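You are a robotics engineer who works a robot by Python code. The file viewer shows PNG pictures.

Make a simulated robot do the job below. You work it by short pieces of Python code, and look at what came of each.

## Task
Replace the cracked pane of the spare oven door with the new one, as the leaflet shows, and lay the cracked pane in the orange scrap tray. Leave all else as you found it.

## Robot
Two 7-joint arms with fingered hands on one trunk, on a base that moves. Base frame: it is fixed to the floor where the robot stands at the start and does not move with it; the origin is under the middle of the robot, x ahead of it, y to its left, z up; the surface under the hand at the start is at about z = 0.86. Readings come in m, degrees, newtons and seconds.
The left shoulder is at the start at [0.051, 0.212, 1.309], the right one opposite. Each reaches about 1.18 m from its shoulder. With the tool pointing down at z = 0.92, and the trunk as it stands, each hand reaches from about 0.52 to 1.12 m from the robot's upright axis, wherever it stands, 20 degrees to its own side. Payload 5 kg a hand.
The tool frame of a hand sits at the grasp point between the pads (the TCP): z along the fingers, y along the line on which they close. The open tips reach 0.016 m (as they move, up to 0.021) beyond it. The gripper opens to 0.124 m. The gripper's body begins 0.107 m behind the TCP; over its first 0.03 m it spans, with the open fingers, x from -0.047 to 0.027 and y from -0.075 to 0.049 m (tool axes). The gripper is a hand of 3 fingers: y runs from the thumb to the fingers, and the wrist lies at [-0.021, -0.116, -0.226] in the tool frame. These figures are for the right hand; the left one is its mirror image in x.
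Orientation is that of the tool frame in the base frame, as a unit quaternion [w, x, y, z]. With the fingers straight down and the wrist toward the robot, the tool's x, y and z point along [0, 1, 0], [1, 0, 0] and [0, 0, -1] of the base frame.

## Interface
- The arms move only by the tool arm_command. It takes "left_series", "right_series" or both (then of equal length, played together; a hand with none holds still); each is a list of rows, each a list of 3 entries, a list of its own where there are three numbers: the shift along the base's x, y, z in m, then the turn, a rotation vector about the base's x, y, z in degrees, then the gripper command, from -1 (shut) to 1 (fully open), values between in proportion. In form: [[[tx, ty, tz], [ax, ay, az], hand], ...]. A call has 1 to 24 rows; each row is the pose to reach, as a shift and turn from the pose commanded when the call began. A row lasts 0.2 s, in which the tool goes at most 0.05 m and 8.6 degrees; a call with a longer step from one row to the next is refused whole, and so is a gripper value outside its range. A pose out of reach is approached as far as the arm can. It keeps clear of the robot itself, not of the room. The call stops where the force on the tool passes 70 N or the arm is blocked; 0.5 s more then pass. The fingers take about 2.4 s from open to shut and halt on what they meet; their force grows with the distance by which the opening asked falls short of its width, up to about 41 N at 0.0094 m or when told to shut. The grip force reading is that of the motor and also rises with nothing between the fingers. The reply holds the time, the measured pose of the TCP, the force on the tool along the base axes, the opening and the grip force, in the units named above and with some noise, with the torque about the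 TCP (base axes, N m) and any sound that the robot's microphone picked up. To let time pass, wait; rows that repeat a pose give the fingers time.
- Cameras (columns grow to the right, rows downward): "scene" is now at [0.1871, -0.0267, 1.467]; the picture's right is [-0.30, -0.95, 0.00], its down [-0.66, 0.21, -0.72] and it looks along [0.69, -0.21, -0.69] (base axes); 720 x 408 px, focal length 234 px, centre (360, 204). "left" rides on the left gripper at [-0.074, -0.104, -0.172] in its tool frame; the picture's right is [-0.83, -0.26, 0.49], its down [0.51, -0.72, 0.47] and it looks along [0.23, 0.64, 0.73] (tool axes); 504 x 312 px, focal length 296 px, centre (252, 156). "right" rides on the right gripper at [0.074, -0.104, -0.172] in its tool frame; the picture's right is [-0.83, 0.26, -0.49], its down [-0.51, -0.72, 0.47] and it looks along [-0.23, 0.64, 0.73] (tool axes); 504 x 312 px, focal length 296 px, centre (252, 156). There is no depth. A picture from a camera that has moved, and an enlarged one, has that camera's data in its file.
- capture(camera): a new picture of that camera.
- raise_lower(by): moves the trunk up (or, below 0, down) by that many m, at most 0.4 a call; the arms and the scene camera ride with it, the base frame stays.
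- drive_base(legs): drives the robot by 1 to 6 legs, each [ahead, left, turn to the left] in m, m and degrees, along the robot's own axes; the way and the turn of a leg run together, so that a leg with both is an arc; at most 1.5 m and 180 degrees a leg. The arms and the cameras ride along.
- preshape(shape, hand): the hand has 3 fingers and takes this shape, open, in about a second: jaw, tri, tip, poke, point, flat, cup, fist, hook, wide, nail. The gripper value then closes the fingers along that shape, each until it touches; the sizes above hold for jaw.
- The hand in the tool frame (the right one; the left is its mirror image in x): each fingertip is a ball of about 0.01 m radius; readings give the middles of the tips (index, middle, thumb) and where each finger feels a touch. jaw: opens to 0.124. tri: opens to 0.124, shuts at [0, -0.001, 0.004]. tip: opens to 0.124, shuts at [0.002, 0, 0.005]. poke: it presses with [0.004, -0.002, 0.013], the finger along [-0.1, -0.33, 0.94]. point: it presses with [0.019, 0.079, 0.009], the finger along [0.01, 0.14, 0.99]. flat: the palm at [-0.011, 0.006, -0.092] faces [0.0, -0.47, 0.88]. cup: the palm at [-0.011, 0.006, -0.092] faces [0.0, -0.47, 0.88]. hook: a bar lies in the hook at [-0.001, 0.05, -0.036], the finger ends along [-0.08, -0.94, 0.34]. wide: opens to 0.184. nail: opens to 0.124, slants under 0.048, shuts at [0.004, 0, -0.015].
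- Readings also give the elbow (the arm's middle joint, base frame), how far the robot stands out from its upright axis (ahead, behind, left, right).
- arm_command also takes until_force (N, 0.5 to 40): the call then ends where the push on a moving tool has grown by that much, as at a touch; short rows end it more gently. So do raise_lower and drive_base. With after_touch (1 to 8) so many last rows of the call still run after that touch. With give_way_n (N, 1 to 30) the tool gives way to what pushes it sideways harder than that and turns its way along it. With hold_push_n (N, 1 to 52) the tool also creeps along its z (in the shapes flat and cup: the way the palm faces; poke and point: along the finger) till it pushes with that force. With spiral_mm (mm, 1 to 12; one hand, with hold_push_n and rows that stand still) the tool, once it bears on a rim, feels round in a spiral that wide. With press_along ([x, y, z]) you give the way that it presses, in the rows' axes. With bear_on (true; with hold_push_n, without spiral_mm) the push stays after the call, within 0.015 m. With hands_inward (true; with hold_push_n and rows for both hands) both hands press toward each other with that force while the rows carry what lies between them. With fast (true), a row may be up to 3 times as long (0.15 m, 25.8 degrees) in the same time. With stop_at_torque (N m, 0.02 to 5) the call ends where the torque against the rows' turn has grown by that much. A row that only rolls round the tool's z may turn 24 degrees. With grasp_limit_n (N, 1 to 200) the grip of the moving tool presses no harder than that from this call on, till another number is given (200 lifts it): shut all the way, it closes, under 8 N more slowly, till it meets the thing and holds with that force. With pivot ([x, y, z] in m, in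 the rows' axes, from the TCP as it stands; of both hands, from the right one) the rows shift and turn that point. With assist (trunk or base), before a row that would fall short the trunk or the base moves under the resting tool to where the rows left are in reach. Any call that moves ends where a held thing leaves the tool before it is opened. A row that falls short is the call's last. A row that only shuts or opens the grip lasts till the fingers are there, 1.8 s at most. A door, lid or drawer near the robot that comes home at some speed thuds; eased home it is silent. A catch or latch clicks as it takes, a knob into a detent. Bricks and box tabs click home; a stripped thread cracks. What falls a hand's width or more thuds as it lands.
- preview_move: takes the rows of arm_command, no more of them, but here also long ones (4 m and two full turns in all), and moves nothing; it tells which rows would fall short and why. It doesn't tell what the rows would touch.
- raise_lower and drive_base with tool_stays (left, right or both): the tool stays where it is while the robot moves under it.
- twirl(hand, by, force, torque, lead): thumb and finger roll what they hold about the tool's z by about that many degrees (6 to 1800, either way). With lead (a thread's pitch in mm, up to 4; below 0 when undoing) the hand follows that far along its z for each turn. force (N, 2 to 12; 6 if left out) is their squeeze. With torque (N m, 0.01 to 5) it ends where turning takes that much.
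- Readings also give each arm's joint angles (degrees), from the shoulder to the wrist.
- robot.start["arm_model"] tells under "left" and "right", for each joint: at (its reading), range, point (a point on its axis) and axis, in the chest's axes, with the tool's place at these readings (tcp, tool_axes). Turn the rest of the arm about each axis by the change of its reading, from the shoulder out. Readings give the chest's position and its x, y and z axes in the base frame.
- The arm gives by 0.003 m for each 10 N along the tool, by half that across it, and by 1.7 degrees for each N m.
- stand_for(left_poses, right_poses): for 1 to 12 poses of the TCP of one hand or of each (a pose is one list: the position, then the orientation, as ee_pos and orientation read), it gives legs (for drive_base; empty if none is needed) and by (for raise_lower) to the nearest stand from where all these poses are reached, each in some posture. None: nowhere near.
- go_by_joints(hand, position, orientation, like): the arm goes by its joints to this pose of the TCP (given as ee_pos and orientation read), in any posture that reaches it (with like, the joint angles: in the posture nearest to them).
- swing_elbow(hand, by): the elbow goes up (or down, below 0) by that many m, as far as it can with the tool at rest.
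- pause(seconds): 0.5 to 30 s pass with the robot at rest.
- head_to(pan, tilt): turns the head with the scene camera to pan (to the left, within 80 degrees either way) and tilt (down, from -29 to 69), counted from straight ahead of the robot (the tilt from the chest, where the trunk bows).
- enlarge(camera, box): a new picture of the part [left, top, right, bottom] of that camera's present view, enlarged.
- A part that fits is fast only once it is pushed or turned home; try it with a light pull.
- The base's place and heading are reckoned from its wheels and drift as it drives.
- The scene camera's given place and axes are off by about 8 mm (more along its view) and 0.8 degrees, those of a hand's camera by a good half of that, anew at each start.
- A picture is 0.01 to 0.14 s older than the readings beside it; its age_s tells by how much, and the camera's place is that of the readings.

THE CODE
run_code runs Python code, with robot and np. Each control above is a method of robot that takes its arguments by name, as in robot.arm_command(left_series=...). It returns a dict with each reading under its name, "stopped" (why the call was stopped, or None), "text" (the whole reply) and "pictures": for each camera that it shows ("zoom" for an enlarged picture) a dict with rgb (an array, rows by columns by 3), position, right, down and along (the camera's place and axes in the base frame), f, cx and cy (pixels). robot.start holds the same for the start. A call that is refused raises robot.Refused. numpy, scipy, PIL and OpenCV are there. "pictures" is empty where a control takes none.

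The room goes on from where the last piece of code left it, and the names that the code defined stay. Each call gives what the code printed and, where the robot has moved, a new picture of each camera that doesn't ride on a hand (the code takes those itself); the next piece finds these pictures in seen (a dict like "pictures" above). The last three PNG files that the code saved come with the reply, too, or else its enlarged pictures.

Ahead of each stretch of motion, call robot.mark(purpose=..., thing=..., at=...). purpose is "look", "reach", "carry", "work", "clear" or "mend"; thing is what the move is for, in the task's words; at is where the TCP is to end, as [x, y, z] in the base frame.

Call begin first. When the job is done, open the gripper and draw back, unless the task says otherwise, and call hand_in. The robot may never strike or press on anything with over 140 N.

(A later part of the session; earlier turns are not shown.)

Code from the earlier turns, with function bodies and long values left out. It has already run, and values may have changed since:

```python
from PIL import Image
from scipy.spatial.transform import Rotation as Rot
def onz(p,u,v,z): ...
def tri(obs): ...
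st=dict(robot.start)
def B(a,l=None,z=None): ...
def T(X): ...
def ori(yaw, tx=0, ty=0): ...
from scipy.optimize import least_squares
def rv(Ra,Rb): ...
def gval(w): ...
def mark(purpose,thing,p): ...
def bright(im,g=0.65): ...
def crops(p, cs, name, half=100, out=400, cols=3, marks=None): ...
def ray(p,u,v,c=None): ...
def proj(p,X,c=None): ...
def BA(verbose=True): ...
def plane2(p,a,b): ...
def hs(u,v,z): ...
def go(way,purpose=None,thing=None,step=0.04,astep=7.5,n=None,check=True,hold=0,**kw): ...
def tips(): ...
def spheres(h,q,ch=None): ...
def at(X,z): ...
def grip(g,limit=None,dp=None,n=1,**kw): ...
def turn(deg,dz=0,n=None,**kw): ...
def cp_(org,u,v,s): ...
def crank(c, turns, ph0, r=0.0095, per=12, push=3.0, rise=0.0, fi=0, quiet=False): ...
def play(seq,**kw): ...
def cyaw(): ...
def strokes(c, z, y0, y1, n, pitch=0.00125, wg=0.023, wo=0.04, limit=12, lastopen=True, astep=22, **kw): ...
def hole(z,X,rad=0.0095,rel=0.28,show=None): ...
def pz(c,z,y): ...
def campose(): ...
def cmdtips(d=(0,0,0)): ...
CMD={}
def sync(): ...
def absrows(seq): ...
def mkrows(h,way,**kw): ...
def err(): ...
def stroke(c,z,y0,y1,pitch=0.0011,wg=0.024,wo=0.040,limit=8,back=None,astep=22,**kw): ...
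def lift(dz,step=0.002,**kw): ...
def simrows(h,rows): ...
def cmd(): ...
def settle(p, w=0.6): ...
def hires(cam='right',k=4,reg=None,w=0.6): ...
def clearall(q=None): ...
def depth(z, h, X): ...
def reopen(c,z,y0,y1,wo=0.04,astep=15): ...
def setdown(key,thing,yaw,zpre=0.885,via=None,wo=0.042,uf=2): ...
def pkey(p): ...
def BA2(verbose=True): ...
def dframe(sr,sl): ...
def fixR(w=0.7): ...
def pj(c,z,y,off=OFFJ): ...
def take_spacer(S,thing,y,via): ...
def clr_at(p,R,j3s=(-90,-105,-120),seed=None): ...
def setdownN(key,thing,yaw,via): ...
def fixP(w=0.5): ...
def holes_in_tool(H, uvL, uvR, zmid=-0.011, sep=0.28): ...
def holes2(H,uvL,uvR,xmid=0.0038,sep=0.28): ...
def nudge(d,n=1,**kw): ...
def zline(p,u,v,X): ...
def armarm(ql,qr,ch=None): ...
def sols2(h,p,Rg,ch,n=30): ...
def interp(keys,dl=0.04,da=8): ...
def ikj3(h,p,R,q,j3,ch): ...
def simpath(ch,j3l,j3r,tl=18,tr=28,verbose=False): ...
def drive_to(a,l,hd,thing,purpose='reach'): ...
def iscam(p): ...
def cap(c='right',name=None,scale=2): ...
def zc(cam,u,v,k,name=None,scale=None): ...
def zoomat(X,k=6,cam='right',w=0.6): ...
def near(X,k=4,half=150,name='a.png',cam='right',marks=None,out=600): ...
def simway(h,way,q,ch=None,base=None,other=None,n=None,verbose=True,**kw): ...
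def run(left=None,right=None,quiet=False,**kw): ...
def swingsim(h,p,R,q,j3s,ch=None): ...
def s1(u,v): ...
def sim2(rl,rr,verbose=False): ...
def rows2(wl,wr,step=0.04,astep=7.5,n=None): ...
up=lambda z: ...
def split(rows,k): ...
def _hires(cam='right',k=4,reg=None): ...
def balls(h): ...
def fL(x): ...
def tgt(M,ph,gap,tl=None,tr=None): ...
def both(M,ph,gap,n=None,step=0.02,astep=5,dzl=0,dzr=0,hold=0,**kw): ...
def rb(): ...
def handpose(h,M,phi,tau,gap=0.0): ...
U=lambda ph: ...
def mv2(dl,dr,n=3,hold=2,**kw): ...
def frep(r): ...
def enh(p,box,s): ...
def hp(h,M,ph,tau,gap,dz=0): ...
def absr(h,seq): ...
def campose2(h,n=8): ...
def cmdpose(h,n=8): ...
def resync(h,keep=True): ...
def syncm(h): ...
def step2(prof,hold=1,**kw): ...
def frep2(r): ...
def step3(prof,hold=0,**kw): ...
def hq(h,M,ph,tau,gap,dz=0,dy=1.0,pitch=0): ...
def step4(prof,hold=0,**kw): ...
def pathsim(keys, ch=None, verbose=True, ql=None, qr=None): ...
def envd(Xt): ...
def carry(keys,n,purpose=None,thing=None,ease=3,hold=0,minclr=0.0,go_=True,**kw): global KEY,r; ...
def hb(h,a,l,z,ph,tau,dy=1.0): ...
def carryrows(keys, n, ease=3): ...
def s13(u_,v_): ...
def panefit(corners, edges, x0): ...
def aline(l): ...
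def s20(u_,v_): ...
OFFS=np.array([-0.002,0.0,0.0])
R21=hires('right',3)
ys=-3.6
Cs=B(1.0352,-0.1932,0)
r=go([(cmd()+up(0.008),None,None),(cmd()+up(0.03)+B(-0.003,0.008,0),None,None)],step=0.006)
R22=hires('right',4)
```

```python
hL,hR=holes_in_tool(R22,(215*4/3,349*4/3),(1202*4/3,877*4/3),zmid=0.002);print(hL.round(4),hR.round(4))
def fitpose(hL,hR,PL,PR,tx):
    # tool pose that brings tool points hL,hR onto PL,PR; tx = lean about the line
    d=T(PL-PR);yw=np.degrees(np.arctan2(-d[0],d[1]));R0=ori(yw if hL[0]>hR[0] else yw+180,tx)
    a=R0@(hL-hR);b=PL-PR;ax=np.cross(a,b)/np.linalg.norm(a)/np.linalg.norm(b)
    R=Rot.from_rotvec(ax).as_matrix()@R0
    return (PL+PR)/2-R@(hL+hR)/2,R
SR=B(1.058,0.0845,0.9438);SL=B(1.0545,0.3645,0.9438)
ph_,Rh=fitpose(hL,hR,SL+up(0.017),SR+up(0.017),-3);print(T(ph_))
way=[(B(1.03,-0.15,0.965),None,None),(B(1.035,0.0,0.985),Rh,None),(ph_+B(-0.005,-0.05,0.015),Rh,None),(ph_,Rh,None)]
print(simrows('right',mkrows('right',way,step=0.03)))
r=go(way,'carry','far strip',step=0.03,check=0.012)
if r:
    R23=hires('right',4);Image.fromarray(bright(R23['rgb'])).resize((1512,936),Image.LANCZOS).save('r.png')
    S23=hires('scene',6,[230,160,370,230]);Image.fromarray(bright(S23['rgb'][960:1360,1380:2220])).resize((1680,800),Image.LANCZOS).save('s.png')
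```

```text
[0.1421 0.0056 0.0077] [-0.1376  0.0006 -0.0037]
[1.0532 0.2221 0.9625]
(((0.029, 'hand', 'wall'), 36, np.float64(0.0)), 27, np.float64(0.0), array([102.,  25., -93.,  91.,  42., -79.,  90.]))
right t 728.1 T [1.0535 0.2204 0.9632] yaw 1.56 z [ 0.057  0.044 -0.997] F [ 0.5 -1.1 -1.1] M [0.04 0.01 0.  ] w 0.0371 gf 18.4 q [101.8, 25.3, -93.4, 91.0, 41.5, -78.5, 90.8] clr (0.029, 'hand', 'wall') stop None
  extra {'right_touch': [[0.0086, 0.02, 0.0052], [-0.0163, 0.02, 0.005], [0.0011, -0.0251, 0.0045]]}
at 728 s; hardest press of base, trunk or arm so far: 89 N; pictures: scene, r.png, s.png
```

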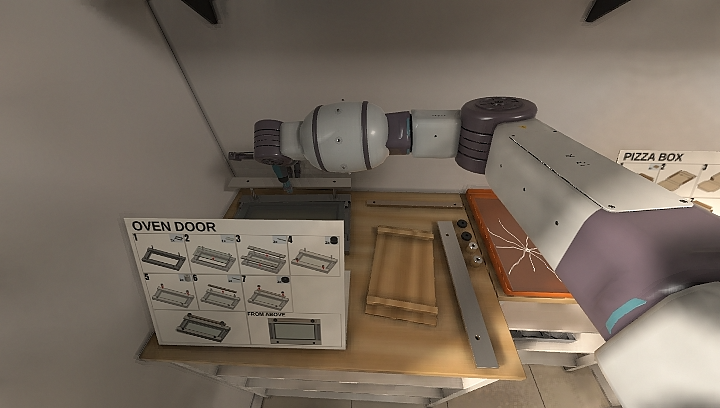

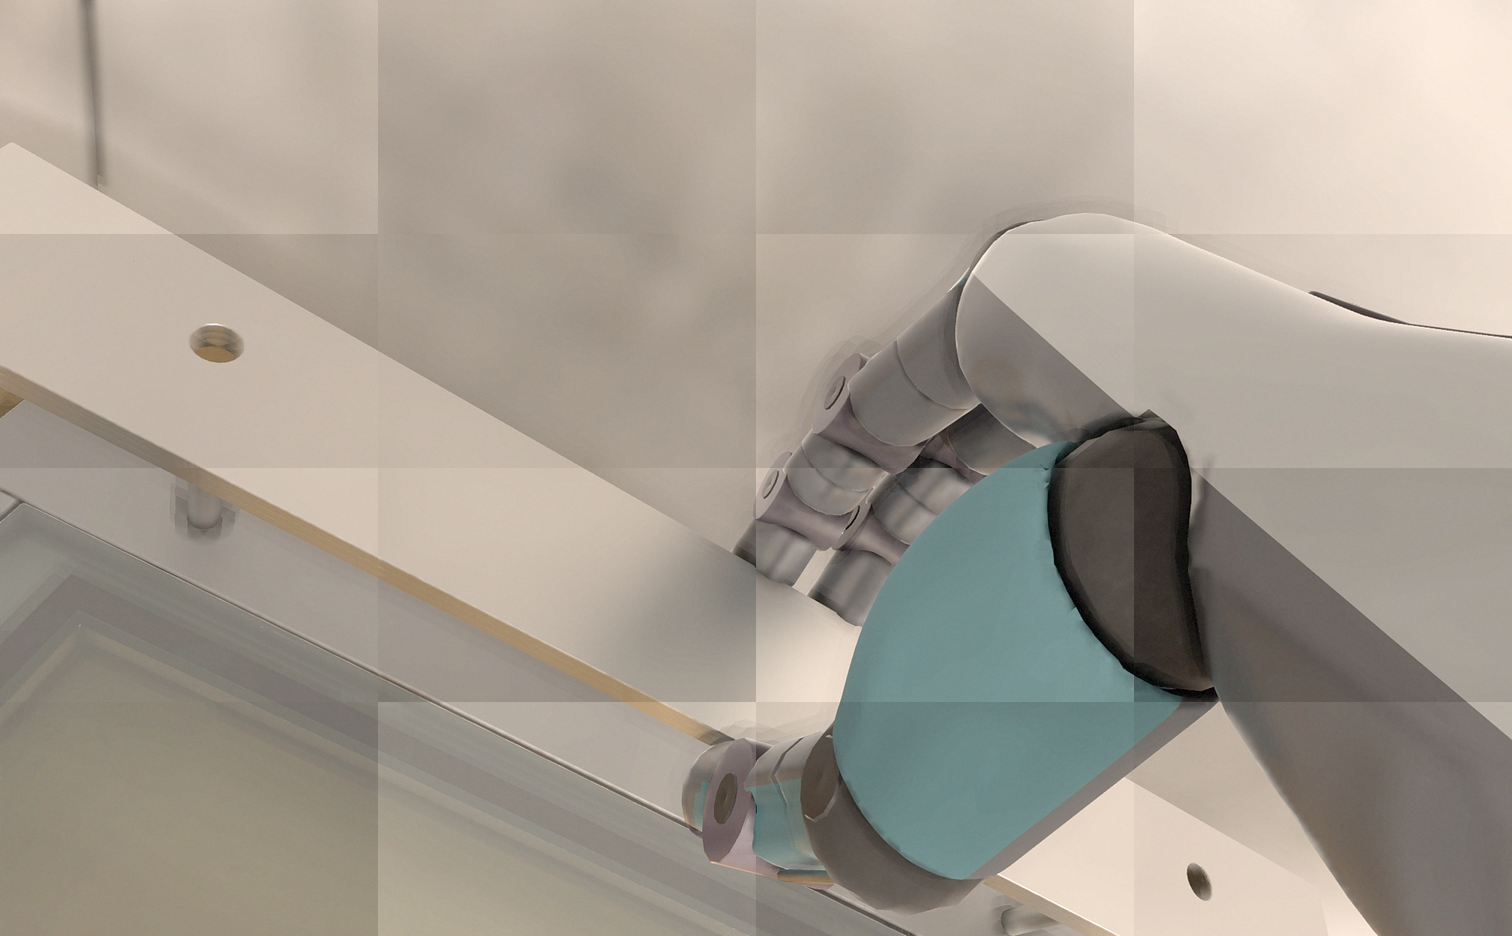

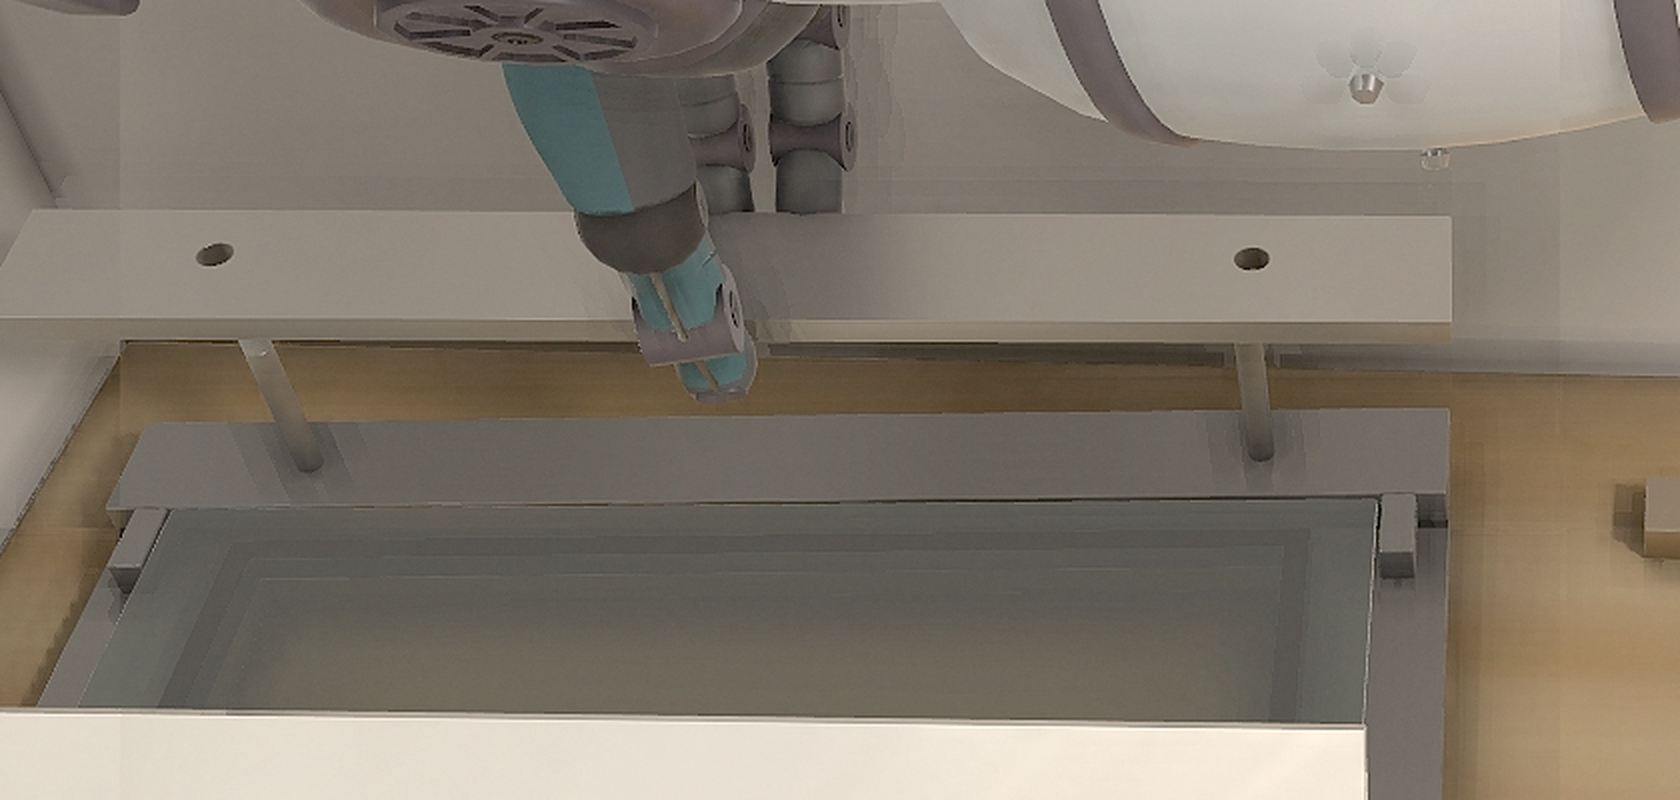

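```python
def s23(u_,v_): return (S23,1380+u_/2,960+v_/2)
q3=lambda p,u_,v_:(p,u_*4/3,v_*4/3)
HL,e1=tri([s23(214,254),q3(R23,216,342)]);HR,e2=tri([s23(1251,258),q3(R23,1199,881)])
BLs,e3=tri([s23(309,464),q3(R23,203,517)]);BRs,e4=tri([s23(1260,453),q3(R23,1013,918)])
print(T(HL).round(4),T(HR).round(4),np.linalg.norm(HL-HR),np.round(e1+e2,4));print(T(BLs).round(4),T(BRs).round(4),np.linalg.norm(BLs-BRs),np.round(e3+e4,4))
print('on z: scene',T(onz(*s23(309,464),0.8865)).round(4),T(onz(*s23(1260,453),0.8865)).round(4),'hand',T(onz(*q3(R23,203,517),0.8865)).round(4),T(onz(*q3(R23,1013,918),0.8865)).round(4))
t,R=R23['tool'];print('tool',(R.T@(HL-t)).round(4),(R.T@(HR-t)).round(4))
a_,b_=holes_in_tool(R23,(216*4/3,342*4/3),(1199*4/3,881*4/3),zmid=0.002);print(a_.round(4),b_.round(4),T(t+R@a_).round(4),T(t+R@b_).round(4))
```

```text
[1.0507 0.3613 0.9697] [1.0589 0.0808 0.9574] 0.2808040874766298 [0.0001 0.0001 0.0005 0.0005]
[1.0576 0.3656 0.884 ] [1.06   0.0844 0.8833] 0.2812041294292118 [0.0002 0.0002 0.0005 0.0005]
on z: scene [1.055  0.3637 0.8865] [1.056  0.084  0.8865] hand [1.0563 0.365  0.8865] [1.0589 0.0865 0.8865]
tool [ 0.1398  0.0017 -0.0011] [-0.141   0.0016 -0.0005]
[0.1428 0.0069 0.0073] [-0.1369 -0.0007 -0.0033] [1.0562 0.3647 0.9617] [1.0564 0.0847 0.9602]
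at 728 s; hardest press of base, trunk or arm so far: 89 N; pictures: none, as the robot has not moved
```

```python
def holes_level(H,uvL,uvR,dz=0.0,sep=0.28):
    t,R=H['tool'];o1,d1=ray(H,*uvL);o2,d2=ray(H,*uvR);o=R.T@(o1-t);d1=R.T@d1;d2=R.T@d2
    f=lambda s:[np.linalg.norm(d1*s[0]-d2*s[1])-sep,(d1[2]*s[0]-d2[2]*s[1])-dz]
    s=least_squares(f,[0.2,0.3]).x;return o+d1*s[0],o+d2*s[1]
print([x.round(4) for x in holes_level(R22,(215*4/3,349*4/3),(1202*4/3,877*4/3))])
hL,hR=holes_level(R23,(216*4/3,342*4/3),(1199*4/3,881*4/3),dz=0.0);print(hL.round(4),hR.round(4))
crops(R23,[(288,456),(271,689),(1599,1175),(1351,1215)],'a.png',half=50,out=400,cols=4,marks=[(288,456),(203*4/3,517*4/3),(1199*4/3,881*4/3),(1013*4/3,918*4/3)])
for z in(0.885,0.8865,0.888): 
    a_,b_=onz(*q3(R23,203,517),z),onz(*q3(R23,1013,918),z);print(z,T(a_).round(4),T(b_).round(4),np.linalg.norm(a_-b_).round(4))
print('pane FL corner',T(onz(*q3(R23,22,504),0.8843)).round(4))
```

```text
[array([ 0.139 ,  0.0002, -0.0011]), array([-0.141 ,  0.0022, -0.0011])]
[ 0.1399  0.002  -0.0007] [-0.1401  0.0008 -0.0007]
a.png origins [(238, 406), (221, 639), (1549, 1125), (1301, 1165)] scale 4.0
0.885 [1.057  0.3654 0.885 ] [1.0597 0.0853 0.885 ] 0.2801
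0.8865 [1.0563 0.365  0.8865] [1.0589 0.0865 0.8865] 0.2784
0.888 [1.0555 0.3645 0.888 ] [1.0582 0.0878 0.888 ] 0.2767
pane FL corner [1.0386 0.4001 0.8843]
at 728 s; hardest press of base, trunk or arm so far: 89 N; pictures: a.png
```

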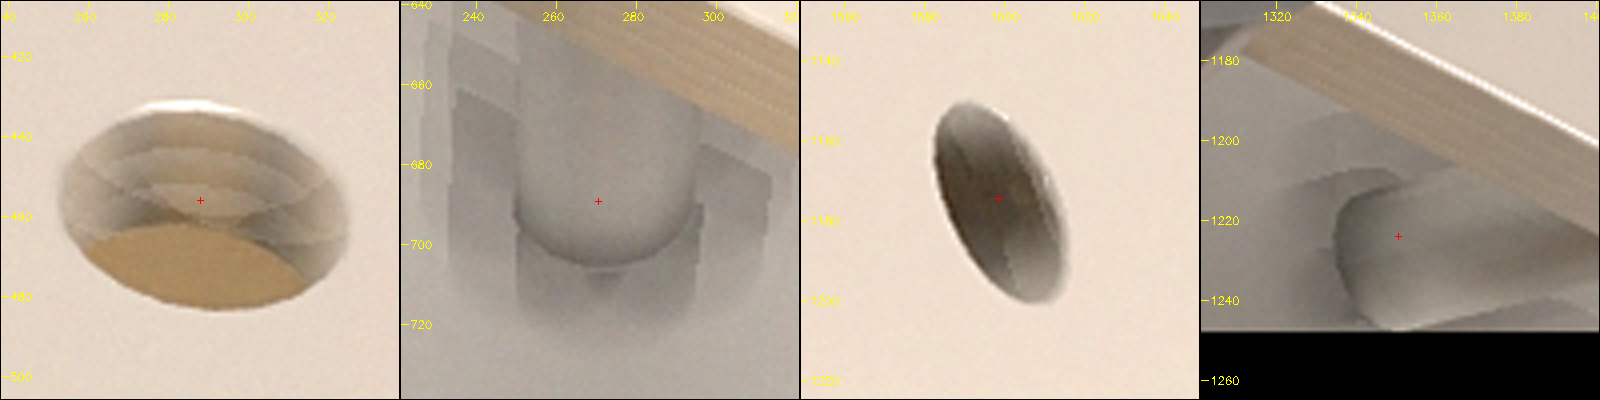

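```python
hL,hR=holes_level(R23,(289,457.3),(1599.3,1175.6))
sL,sR=onz(R23,273,690,0.8857),onz(R23,1347,1227,0.8857);print(hL.round(4),hR.round(4),T(sL).round(4),T(sR).round(4),np.linalg.norm(sL-sR))
SL,SR=at(sL,0.9438),at(sR,0.9438)
t,R=R23['tool'];print('pic pose - CMD',(T(t-cmd())*1000).round(1),T(rv(CMD['right'][1],R)).round(2))
fixR(0.8)
p1,R1_=fitpose(hL,hR,SL+up(0.009),SR+up(0.009),-3)
r=go([(p1+up(0.005),R1_,None),(p1,R1_,None)],'carry','far strip',step=0.004,astep=1.2,hold=1)
R24=hires('right',4,[40,80,440,312]);crops(R24,[(288,456),proj(R24,sL),(1599,1175),proj(R24,sR)],'a.png',half=50,out=400,cols=4,marks=[(289,457.3),proj(R24,sL),(1599.3,1175.6),proj(R24,sR)])
S24=hires('scene',6,[230,160,370,230]);Image.fromarray(bright(S24['rgb'][960:1360,1380:2220])).resize((1680,800),Image.LANCZOS).save('s.png')
print(err())
```

```text
[ 0.1397  0.0019 -0.0007] [-0.1403  0.0007 -0.0007] [1.0568 0.3648 0.8857] [1.0582 0.087  0.8857] 0.27780181659312875
pic pose - CMD [ 0.  -0.5  0.2] [ 0.09 -0.23 -0.16]
right t 729.6 T [1.0561 0.2269 0.9522] yaw 0.5 z [ 0.049  0.003 -0.999] F [-0.1  0.3 -1. ] M [ 0.04  0.01 -0.03] w 0.0371 gf 18.3 q [102.1, 23.1, -94.7, 88.3, 42.2, -79.9, 90.7] clr (0.026, 'hand', 'wall') stop None
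  extra {'right_touch': [[0.0083, 0.0199, 0.0045], [-0.0163, 0.0198, 0.0044], [0.0011, -0.0246, 0.0041]]}
a.png origins [(238, 406), (217, 623), (1549, 1125), (1316, 1174)] scale 4.0
('read', array([-0.1,  0.7,  0.2]), array([ 0.14,  0.17, -0.02]), 'cam', array([-0.1, -0.8, -0.1]), array([ 0.02,  0.27, -0.09]))
at 730 s; hardest press of base, trunk or arm so far: 89 N; pictures: scene, a.png, s.png
```

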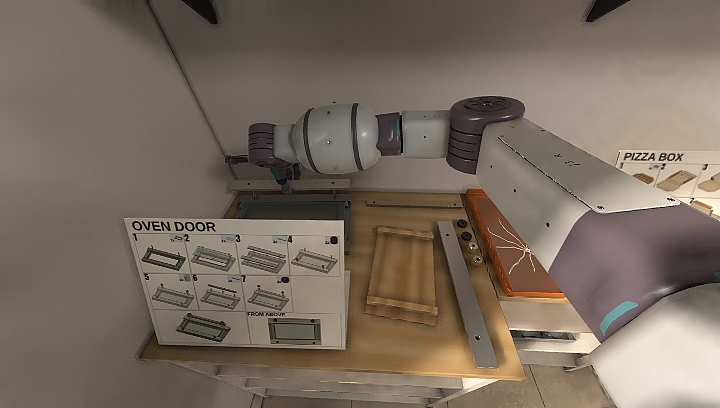

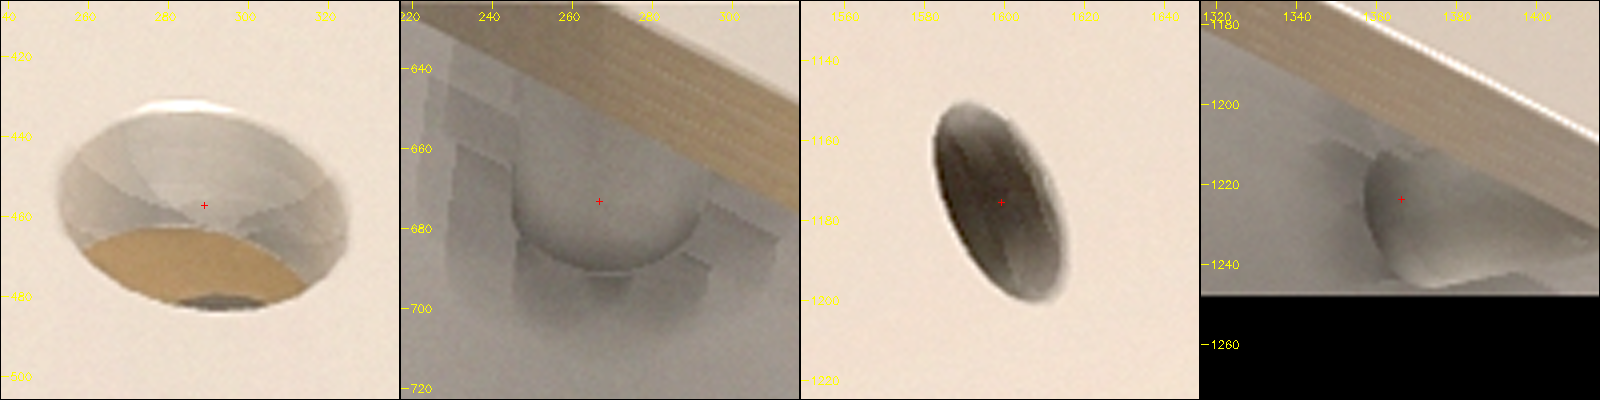

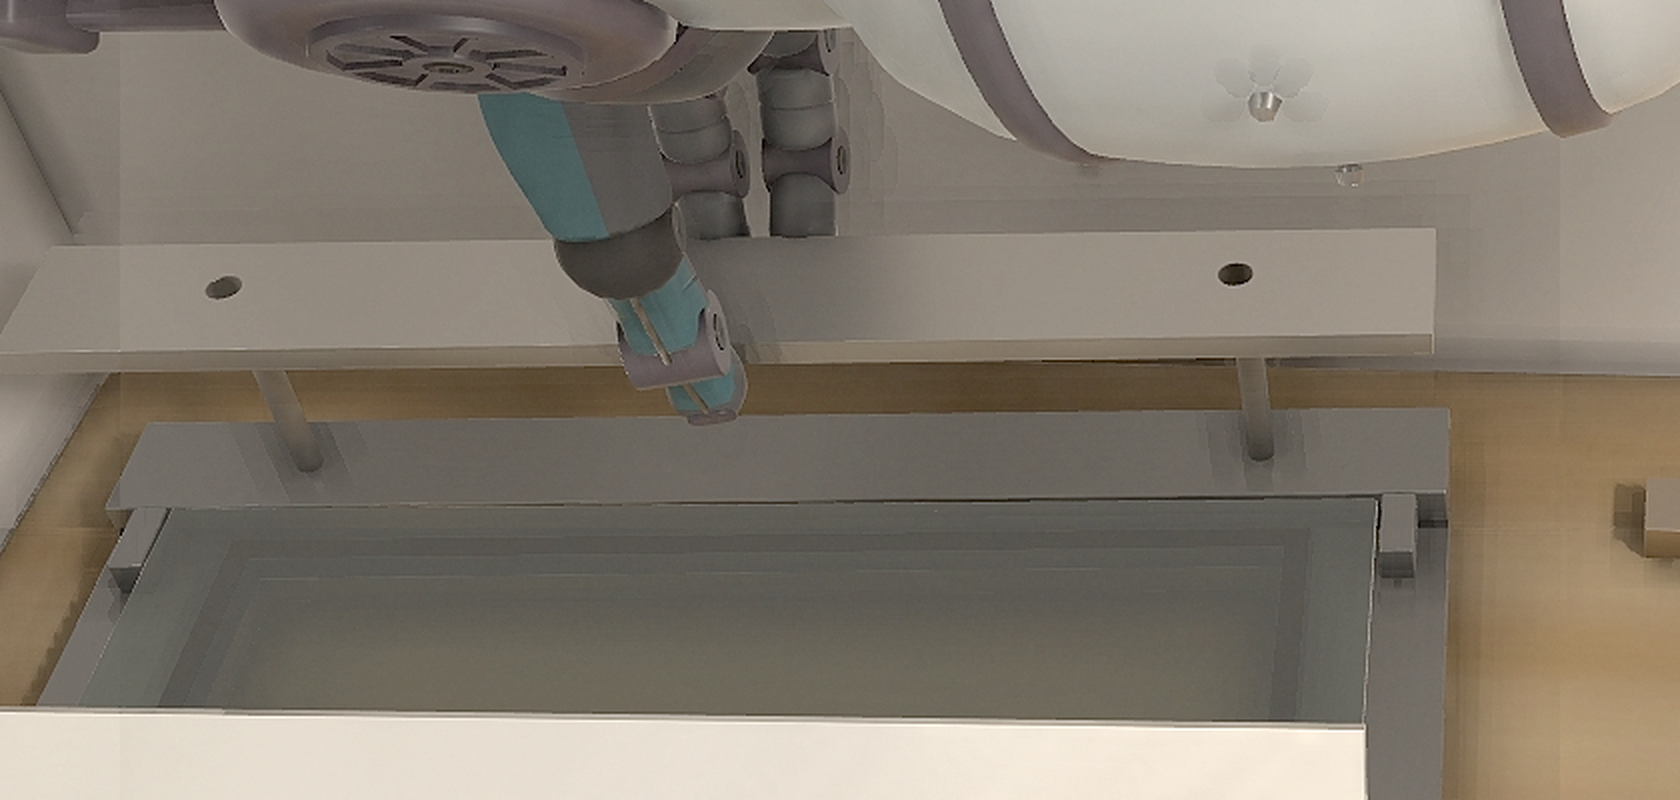

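```python
def s24(u_,v_): return (S24,1380+u_/2,960+v_/2)
HL,e1=tri([s24(223.5,287),(R24,288.5,457.3)]);HR,e2=tri([s24(1235,273.5),(R24,1599.3,1175.6)])
BLs,e3=tri([s24(309,464),(R24,269,674)]);BRs,e4=tri([s24(1260.5,453),(R24,1370,1226)])
print(T(HL).round(4),T(HR).round(4),np.linalg.norm(HL-HR),np.round(e1+e2,4));print(T(BLs).round(4),T(BRs).round(4),np.linalg.norm(BLs-BRs),np.round(e3+e4,4))
print('hole-stud',(T(HL-BLs)*1000).round(1),(T(HR-BRs)*1000).round(1))
for dz in (0.0655,0.067,0.0685):
    print(dz,'scene',(T(onz(*s24(223.5,287),0.8857+dz)-onz(*s24(309,464),0.8857))*1000).round(1)[:2],(T(onz(*s24(1235,273.5),0.8857+dz)-onz(*s24(1260.5,453),0.8857))*1000).round(1)[:2],
      'hand',(T(onz(R24,288.5,457.3,0.8848+dz)-onz(R24,269,674,0.8848))*1000).round(1)[:2],(T(onz(R24,1599.3,1175.6,0.8848+dz)-onz(R24,1370,1226,0.8848))*1000).round(1)[:2])
```

```text
[1.0564 0.3661 0.9532] [1.0581 0.0858 0.9528] 0.2803219111986614 [0.0004 0.0004 0.0002 0.0002]
[1.0574 0.365  0.8843] [1.0587 0.0845 0.884 ] 0.28058382801756016 [0.0003 0.0003 0.0002 0.0002]
hole-stud [-0.9  1.1 68.9] [-0.6  1.4 68.7]
0.0655 scene [2.9 3.5] [3.7 1.9] hand [1.4 2.3] [ 1.  -2.1]
0.067 scene [1.1 2.4] [1.9 1.6] hand [0.3 1.7] [ 0.  -0.2]
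0.0685 scene [-0.7  1.3] [0.1 1.3] hand [-0.7  1.2] [-1.   1.8]
at 730 s; hardest press of base, trunk or arm so far: 89 N; pictures: none, as the robot has not moved
```

```python
p0=cmd()+B(0.0007,-0.00125,0);R0=CMD['right'][1]
seq=[(p0,R0,-1.0)]+[(p0-up(z),R0,-1.0) for z in [0.002,0.004,0.0055,0.007,0.0085,0.010,0.012,0.015]+list(np.arange(0.019,0.0641,0.004))]
mark('carry','far strip',seq[-1][0]);r=play(seq,until_force=3)
print([T(x).round(4) for x in balls('right')],(T(p0-cmd())*1000).round(1))
S25=hires('scene',6,[230,160,370,230]);Image.fromarray(bright(S25['rgb'][960:1360,1380:2220])).resize((1680,800),Image.LANCZOS).save('s.png')
```

```text
right t 732.2 T [1.0574 0.225  0.9376] yaw 0.5 z [ 0.051  0.004 -0.999] F [ 0.5 -0.6  0.1] M [-0.01  0.03  0.  ] w 0.0371 gf 18.5 q [100.8, 23.1, -94.7, 87.8, 41.1, -79.2, 90.9] clr (0.025, 'hand', 'wall') stop stopped in row 11 (right hand): the force on the tool changed by as much as was asked; the commanded pose now lies on the row's line, as far along as the tool got
  extra {'right_touch': [[0.0085, 0.0191, 0.0055], [-0.0166, 0.0195, 0.0048], [0.0015, -0.0259, 0.0036]], 'stopped in row 11 (right hand)': "the force on the tool changed by as much as was asked; the commanded pose now lies on the row's line, as far along as the tool got"}
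[array([1.0848, 0.2341, 0.9343]), array([1.0856, 0.2093, 0.9335]), array([1.0246, 0.2256, 0.9319])] [-0.2 -0.3 14.8]
at 732 s; hardest press of base, trunk or arm so far: 89 N; pictures: scene, s.png
```

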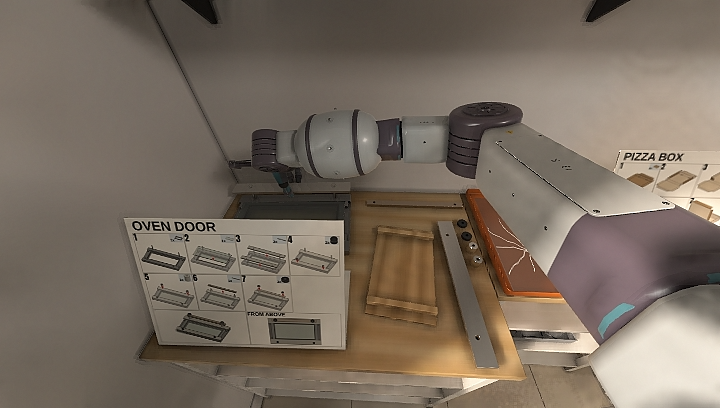

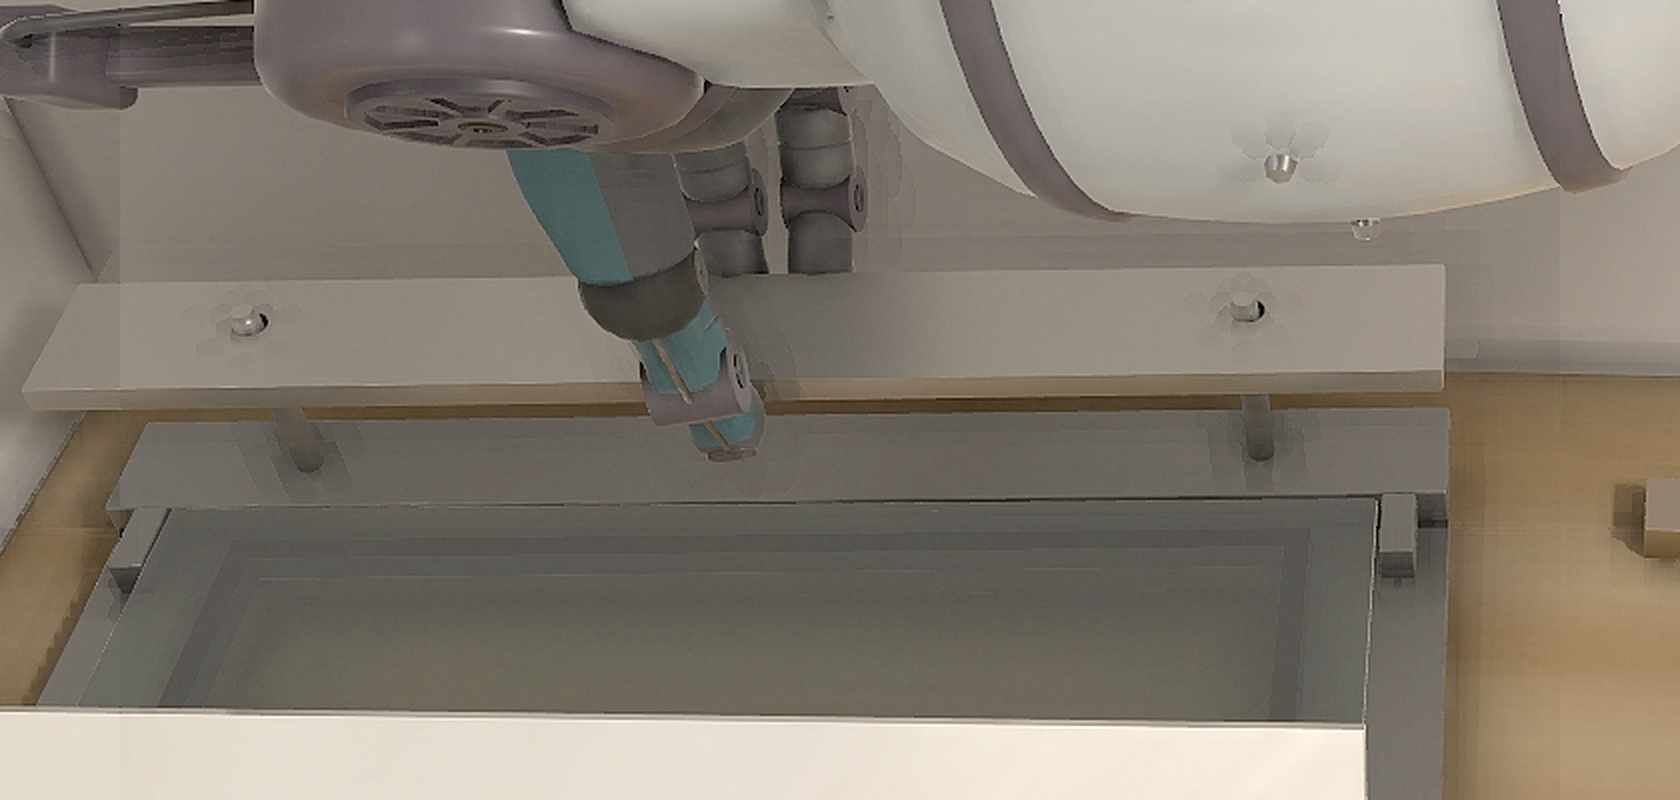

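```python
p0=cmd()+B(0,0.0006,0);R0=CMD['right'][1]
seq=[(p0-up(z),R0,-1.0) for z in [0.0,0.002,0.004]+list(np.arange(0.008,0.041,0.004))+[0.042,0.044,0.046,0.048]]
mark('carry','far strip',seq[-1][0]);r=play(seq,until_force=5)
print([T(x).round(4) for x in balls('right')],(T(p0-cmd())*1000).round(1))
S25=hires('scene',6,[230,160,370,230]);Image.fromarray(bright(S25['rgb'][960:1360,1380:2220])).resize((1680,800),Image.LANCZOS).save('s.png')
```

```text
right t 735.4 T [1.0566 0.2257 0.9019] yaw 0.5 z [ 0.048  0.004 -0.999] F [-0.1  0.6  1.4] M [ 0.03  0.04 -0.06] w 0.037 gf 18.2 q [98.4, 22.3, -95.7, 86.0, 39.1, -77.2, 91.8] clr (0.027, 'hand', 'wall') stop stopped in row 13 (right hand): the force on the tool changed by as much as was asked; the commanded pose now lies on the row's line, as far along as the tool got
  extra {'right_touch': [[0.0079, 0.0208, 0.0046], [-0.0156, 0.0197, 0.0053], [0.0013, -0.0261, 0.005]], 'stopped in row 13 (right hand)': "the force on the tool changed by as much as was asked; the commanded pose now lies on the row's line, as far along as the tool got"}
[array([1.084 , 0.2338, 0.8984]), array([1.0852, 0.2112, 0.8982]), array([1.0246, 0.2248, 0.896 ])] [ 0.3  0.1 36.1]
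at 735 s; hardest press of base, trunk or arm so far: 89 N; pictures: scene, s.png
```

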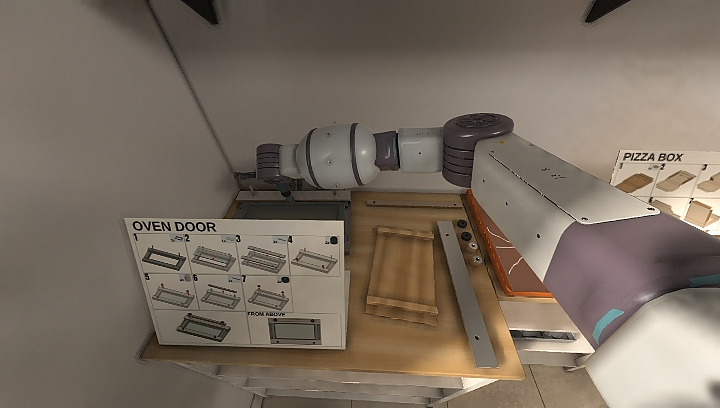

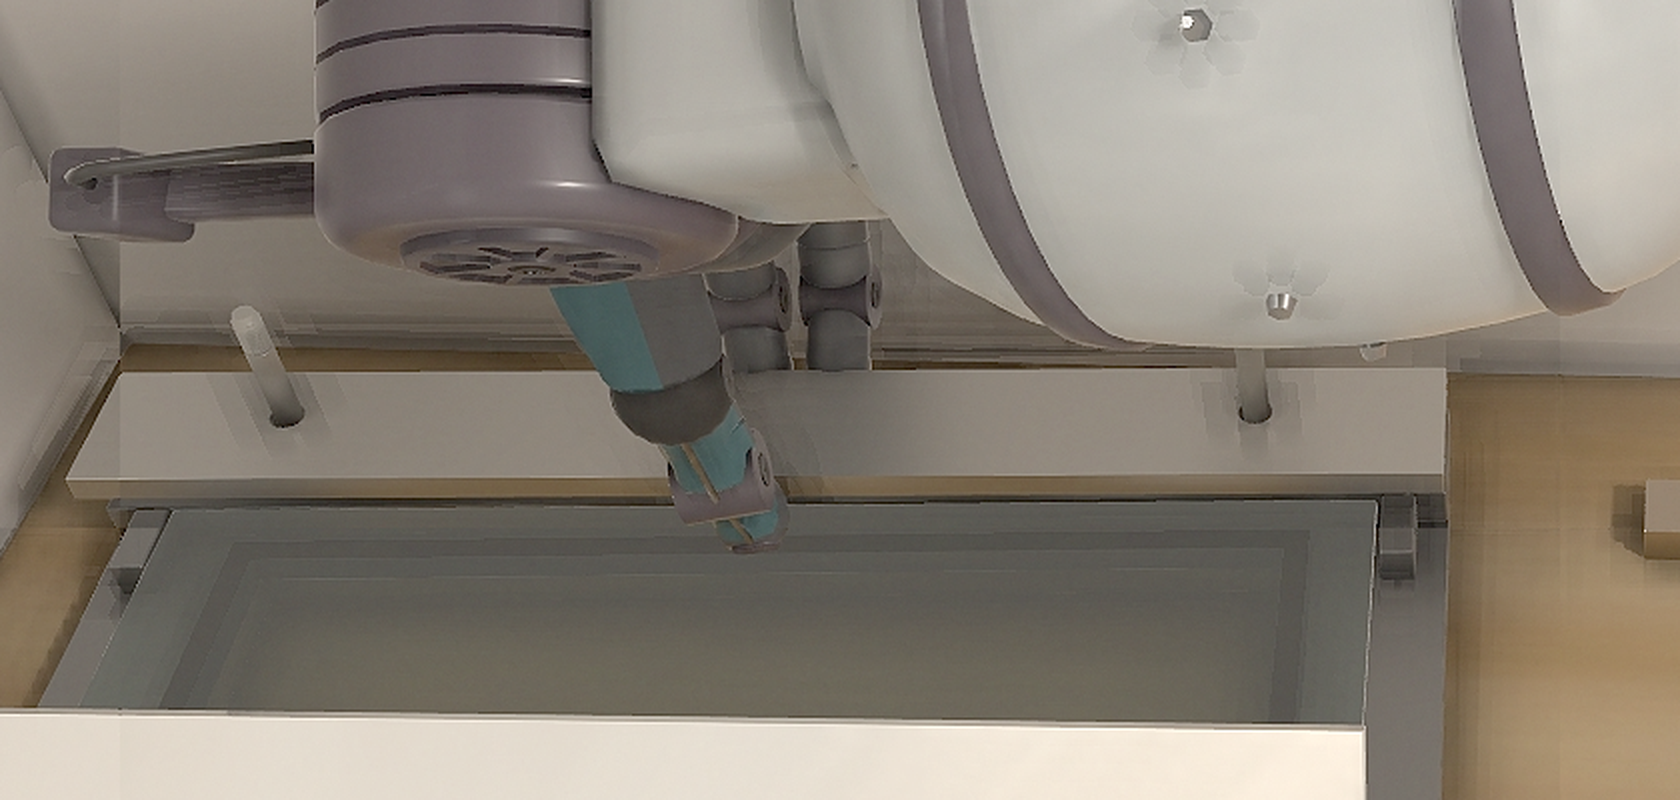

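```python
p0=cmd();R0=CMD['right'][1]
mark('clear','far strip',p0+up(0.06))
r=play([(p0-up(0.001),R0,gval(0.044)),(p0-up(0.001)+B(-0.001,0,0),R0,gval(0.05)),(p0+B(-0.002,0,0),R0,gval(0.055)),(p0+B(-0.002,0,0),R0,gval(0.055))])
print([T(x).round(4) for x in balls('right')])
r=go([(p0+B(-0.003,0,0.02),None,None),(p0+B(-0.03,-0.03,0.075),None,None)],step=0.02)
R26=hires('right',3);Image.fromarray(bright(R26['rgb'])).save('r.png')
S26=hires('scene',6,[230,160,370,230]);Image.fromarray(bright(S26['rgb'][960:1360,1380:2220])).resize((1680,800),Image.LANCZOS).save('s.png')
```

```text
right t 737.4 T [1.055  0.227  0.9022] yaw 0.5 z [ 0.049  0.003 -0.999] F [-0.2 -0.   3.1] M [ 0.01  0.15 -0.02] w 0.0581 gf 0.0 q [98.2, 22.5, -95.0, 86.4, 38.6, -77.8, 91.6] clr (0.028, 'hand', 'wall') stop None
  extra {'right_touch': [None, None, [0.0047, -0.0475, 0.016]]}
[array([1.0924, 0.235 , 0.8987]), array([1.0922, 0.2124, 0.8991]), array([1.0134, 0.2262, 0.8956])]
right t 739.3 T [1.0271 0.1961 0.9761] yaw 0.5 z [ 0.051  0.001 -0.999] F [ 0.3 -0.6  0. ] M [-0.02  0.02  0.01] w 0.0556 gf 0.0 q [101.8, 27.5, -92.2, 96.6, 41.7, -84.4, 91.6] clr (0.054, 'hand', 'wall') stop None
at 739 s; hardest press of base, trunk or arm so far: 89 N; pictures: scene, r.png, s.png
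```

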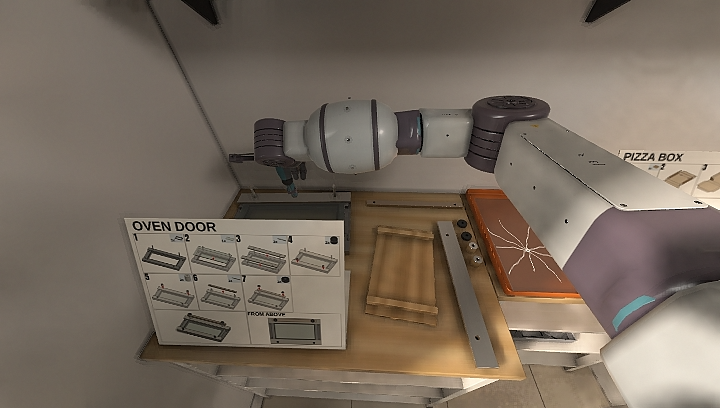

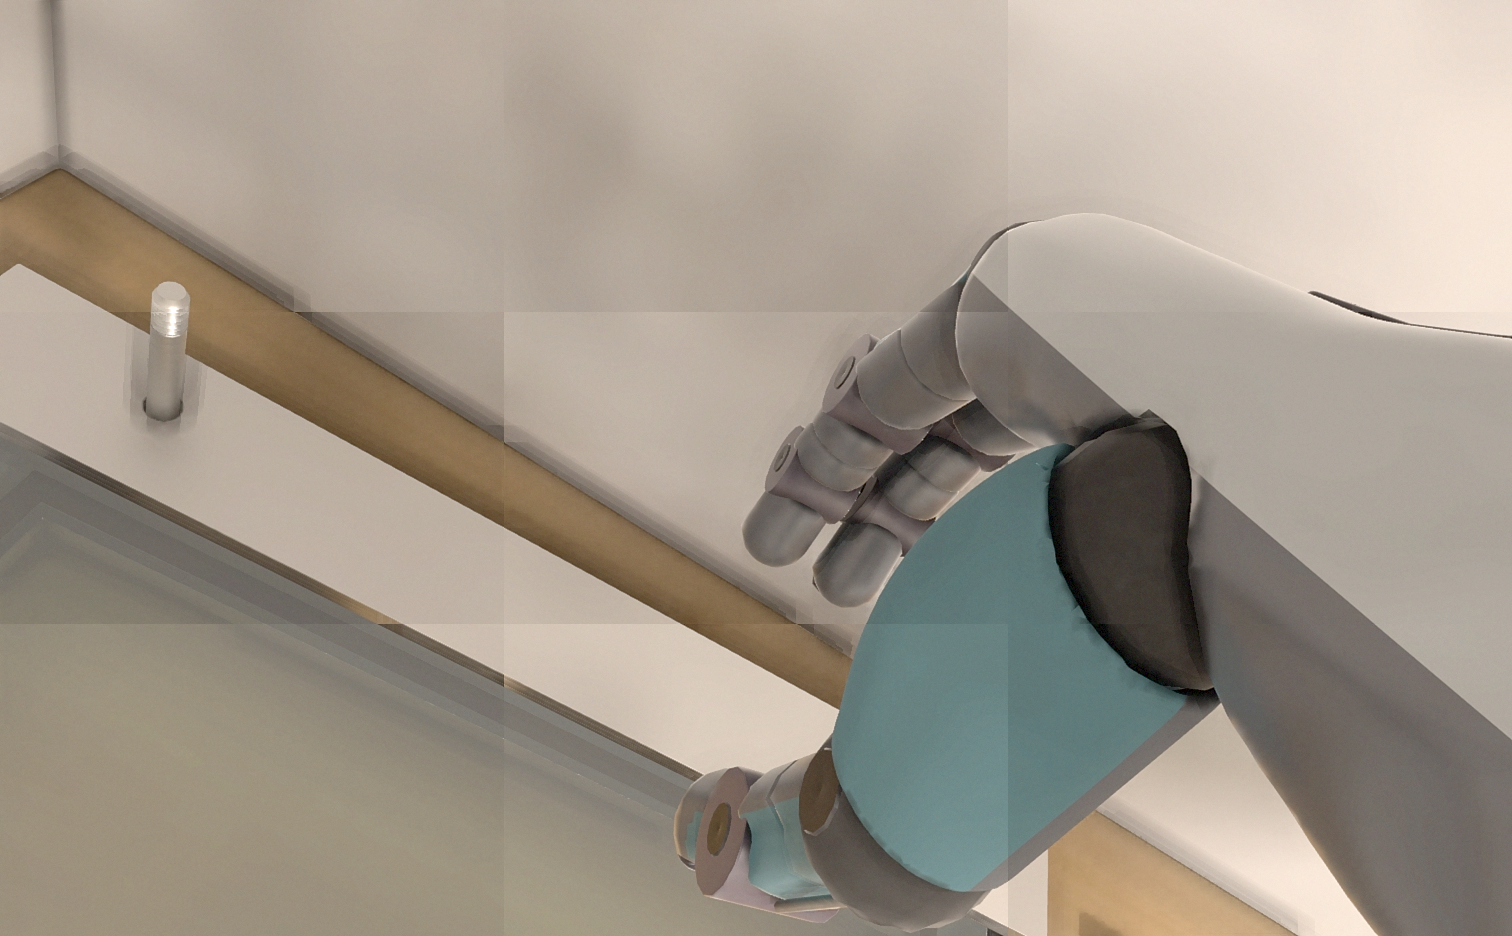

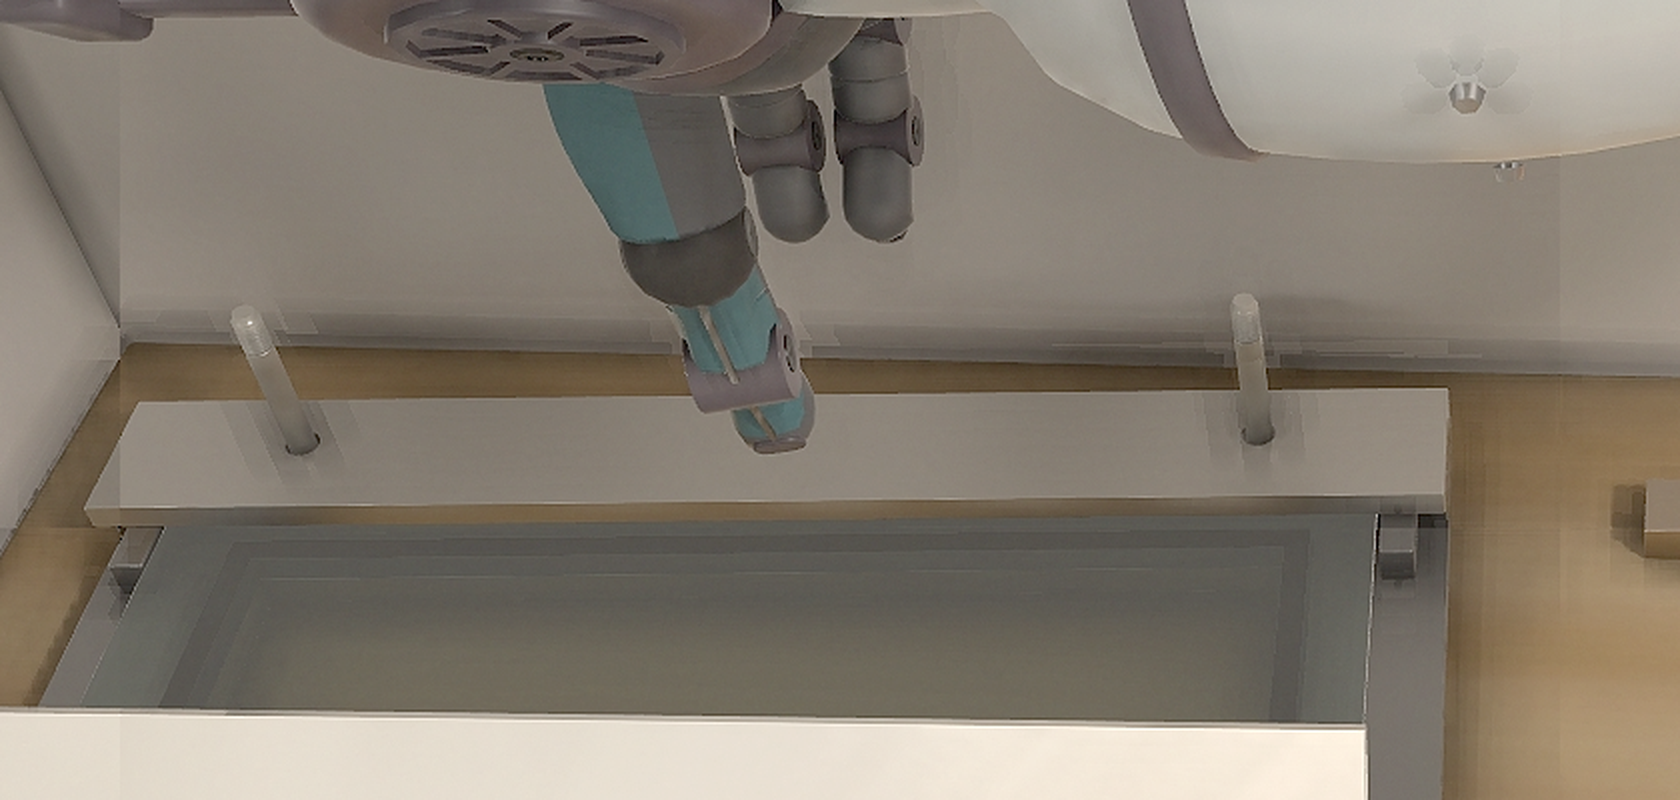

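```python
SLt=onz(R26,170,291,0.9438);print('SL',T(SLt).round(4))
Sx=hires('scene',6,[420,200,520,380])
crops(Sx,[proj(Sx,B(0.8944,-0.2706,0.8785)),proj(Sx,B(0.612,-0.262,0.8785))],'a.png',half=60,out=480,cols=2)
for X in (B(0.8944,-0.2706,0.8785),B(0.612,-0.262,0.8785)):
    h=hole(Sx,X,rad=0.012);print(T(h[0]).round(4),h[1],h[2])
```

```text
SL [1.0571 0.3642 0.9438]
a.png origins [(2624, 1350), (2805, 1964)] scale 4.0
[ 0.8936 -0.2706  0.8785] 9.15872204074135 (2684.2720588235293, 1411.1078431372548)
[ 0.6107 -0.2611  0.8785] 8.625396166466006 (2864.1607944732295, 2028.0478411053539)
at 739 s; hardest press of base, trunk or arm so far: 89 N; pictures: a.png
```

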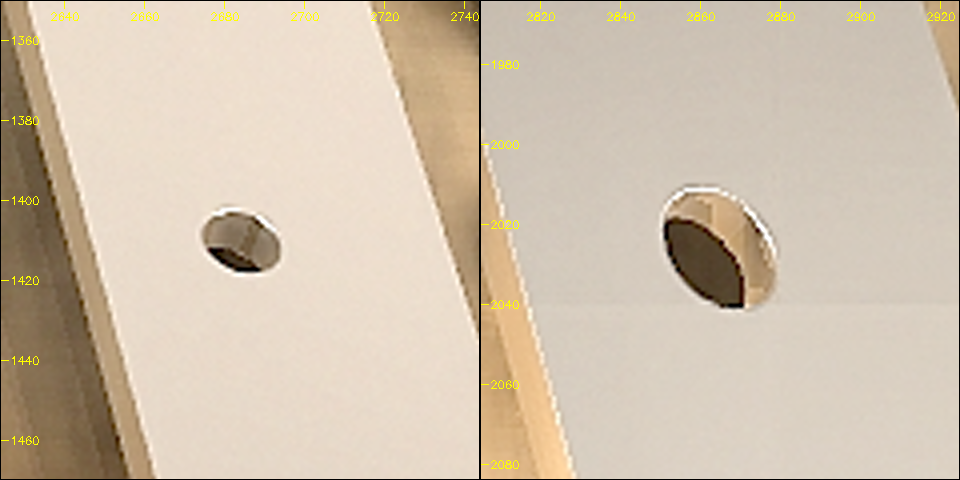

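```python
yn=88.1;Cn=B(0.754,-0.269,0)
way=[(B(0.99,0.03,0.99),ori(20),gval(0.06)),(B(0.90,-0.17,0.975),ori(55),gval(0.064)),(pj(Cn,0.94,yn,OFFS)+B(0.02,0.005,0),ori(84),gval(0.064)),(pj(Cn,0.91,yn,OFFS),ori(yn),gval(0.064))]
print(simrows('right',mkrows('right',way,step=0.035)))
r=go(way,'reach','near strip',step=0.035,check=0.02)
R27=hires('right',4);Image.fromarray(bright(R27['rgb'])).resize((1512,936),Image.LANCZOS).save('r.png')
```

```text
(((0.057, 'hand', 'wall'), 32, np.float64(0.0)), 14, np.float64(0.0), array([  99.,   98., -105.,  130.,  105.,  -42.,  -54.]))
right t 743.3 T [ 0.7523 -0.2691  0.9103] yaw 87.96 z [ 0.002  0.    -1.   ] F [-0.2 -0.1  0.1] M [0.02 0.   0.03] w 0.0628 gf 0.1 q [97.6, 98.9, -103.3, 130.0, 105.7, -41.7, -54.6] clr (0.121, 'hand', 'table') stop None
at 743 s; hardest press of base, trunk or arm so far: 89 N; pictures: scene, r.png
```

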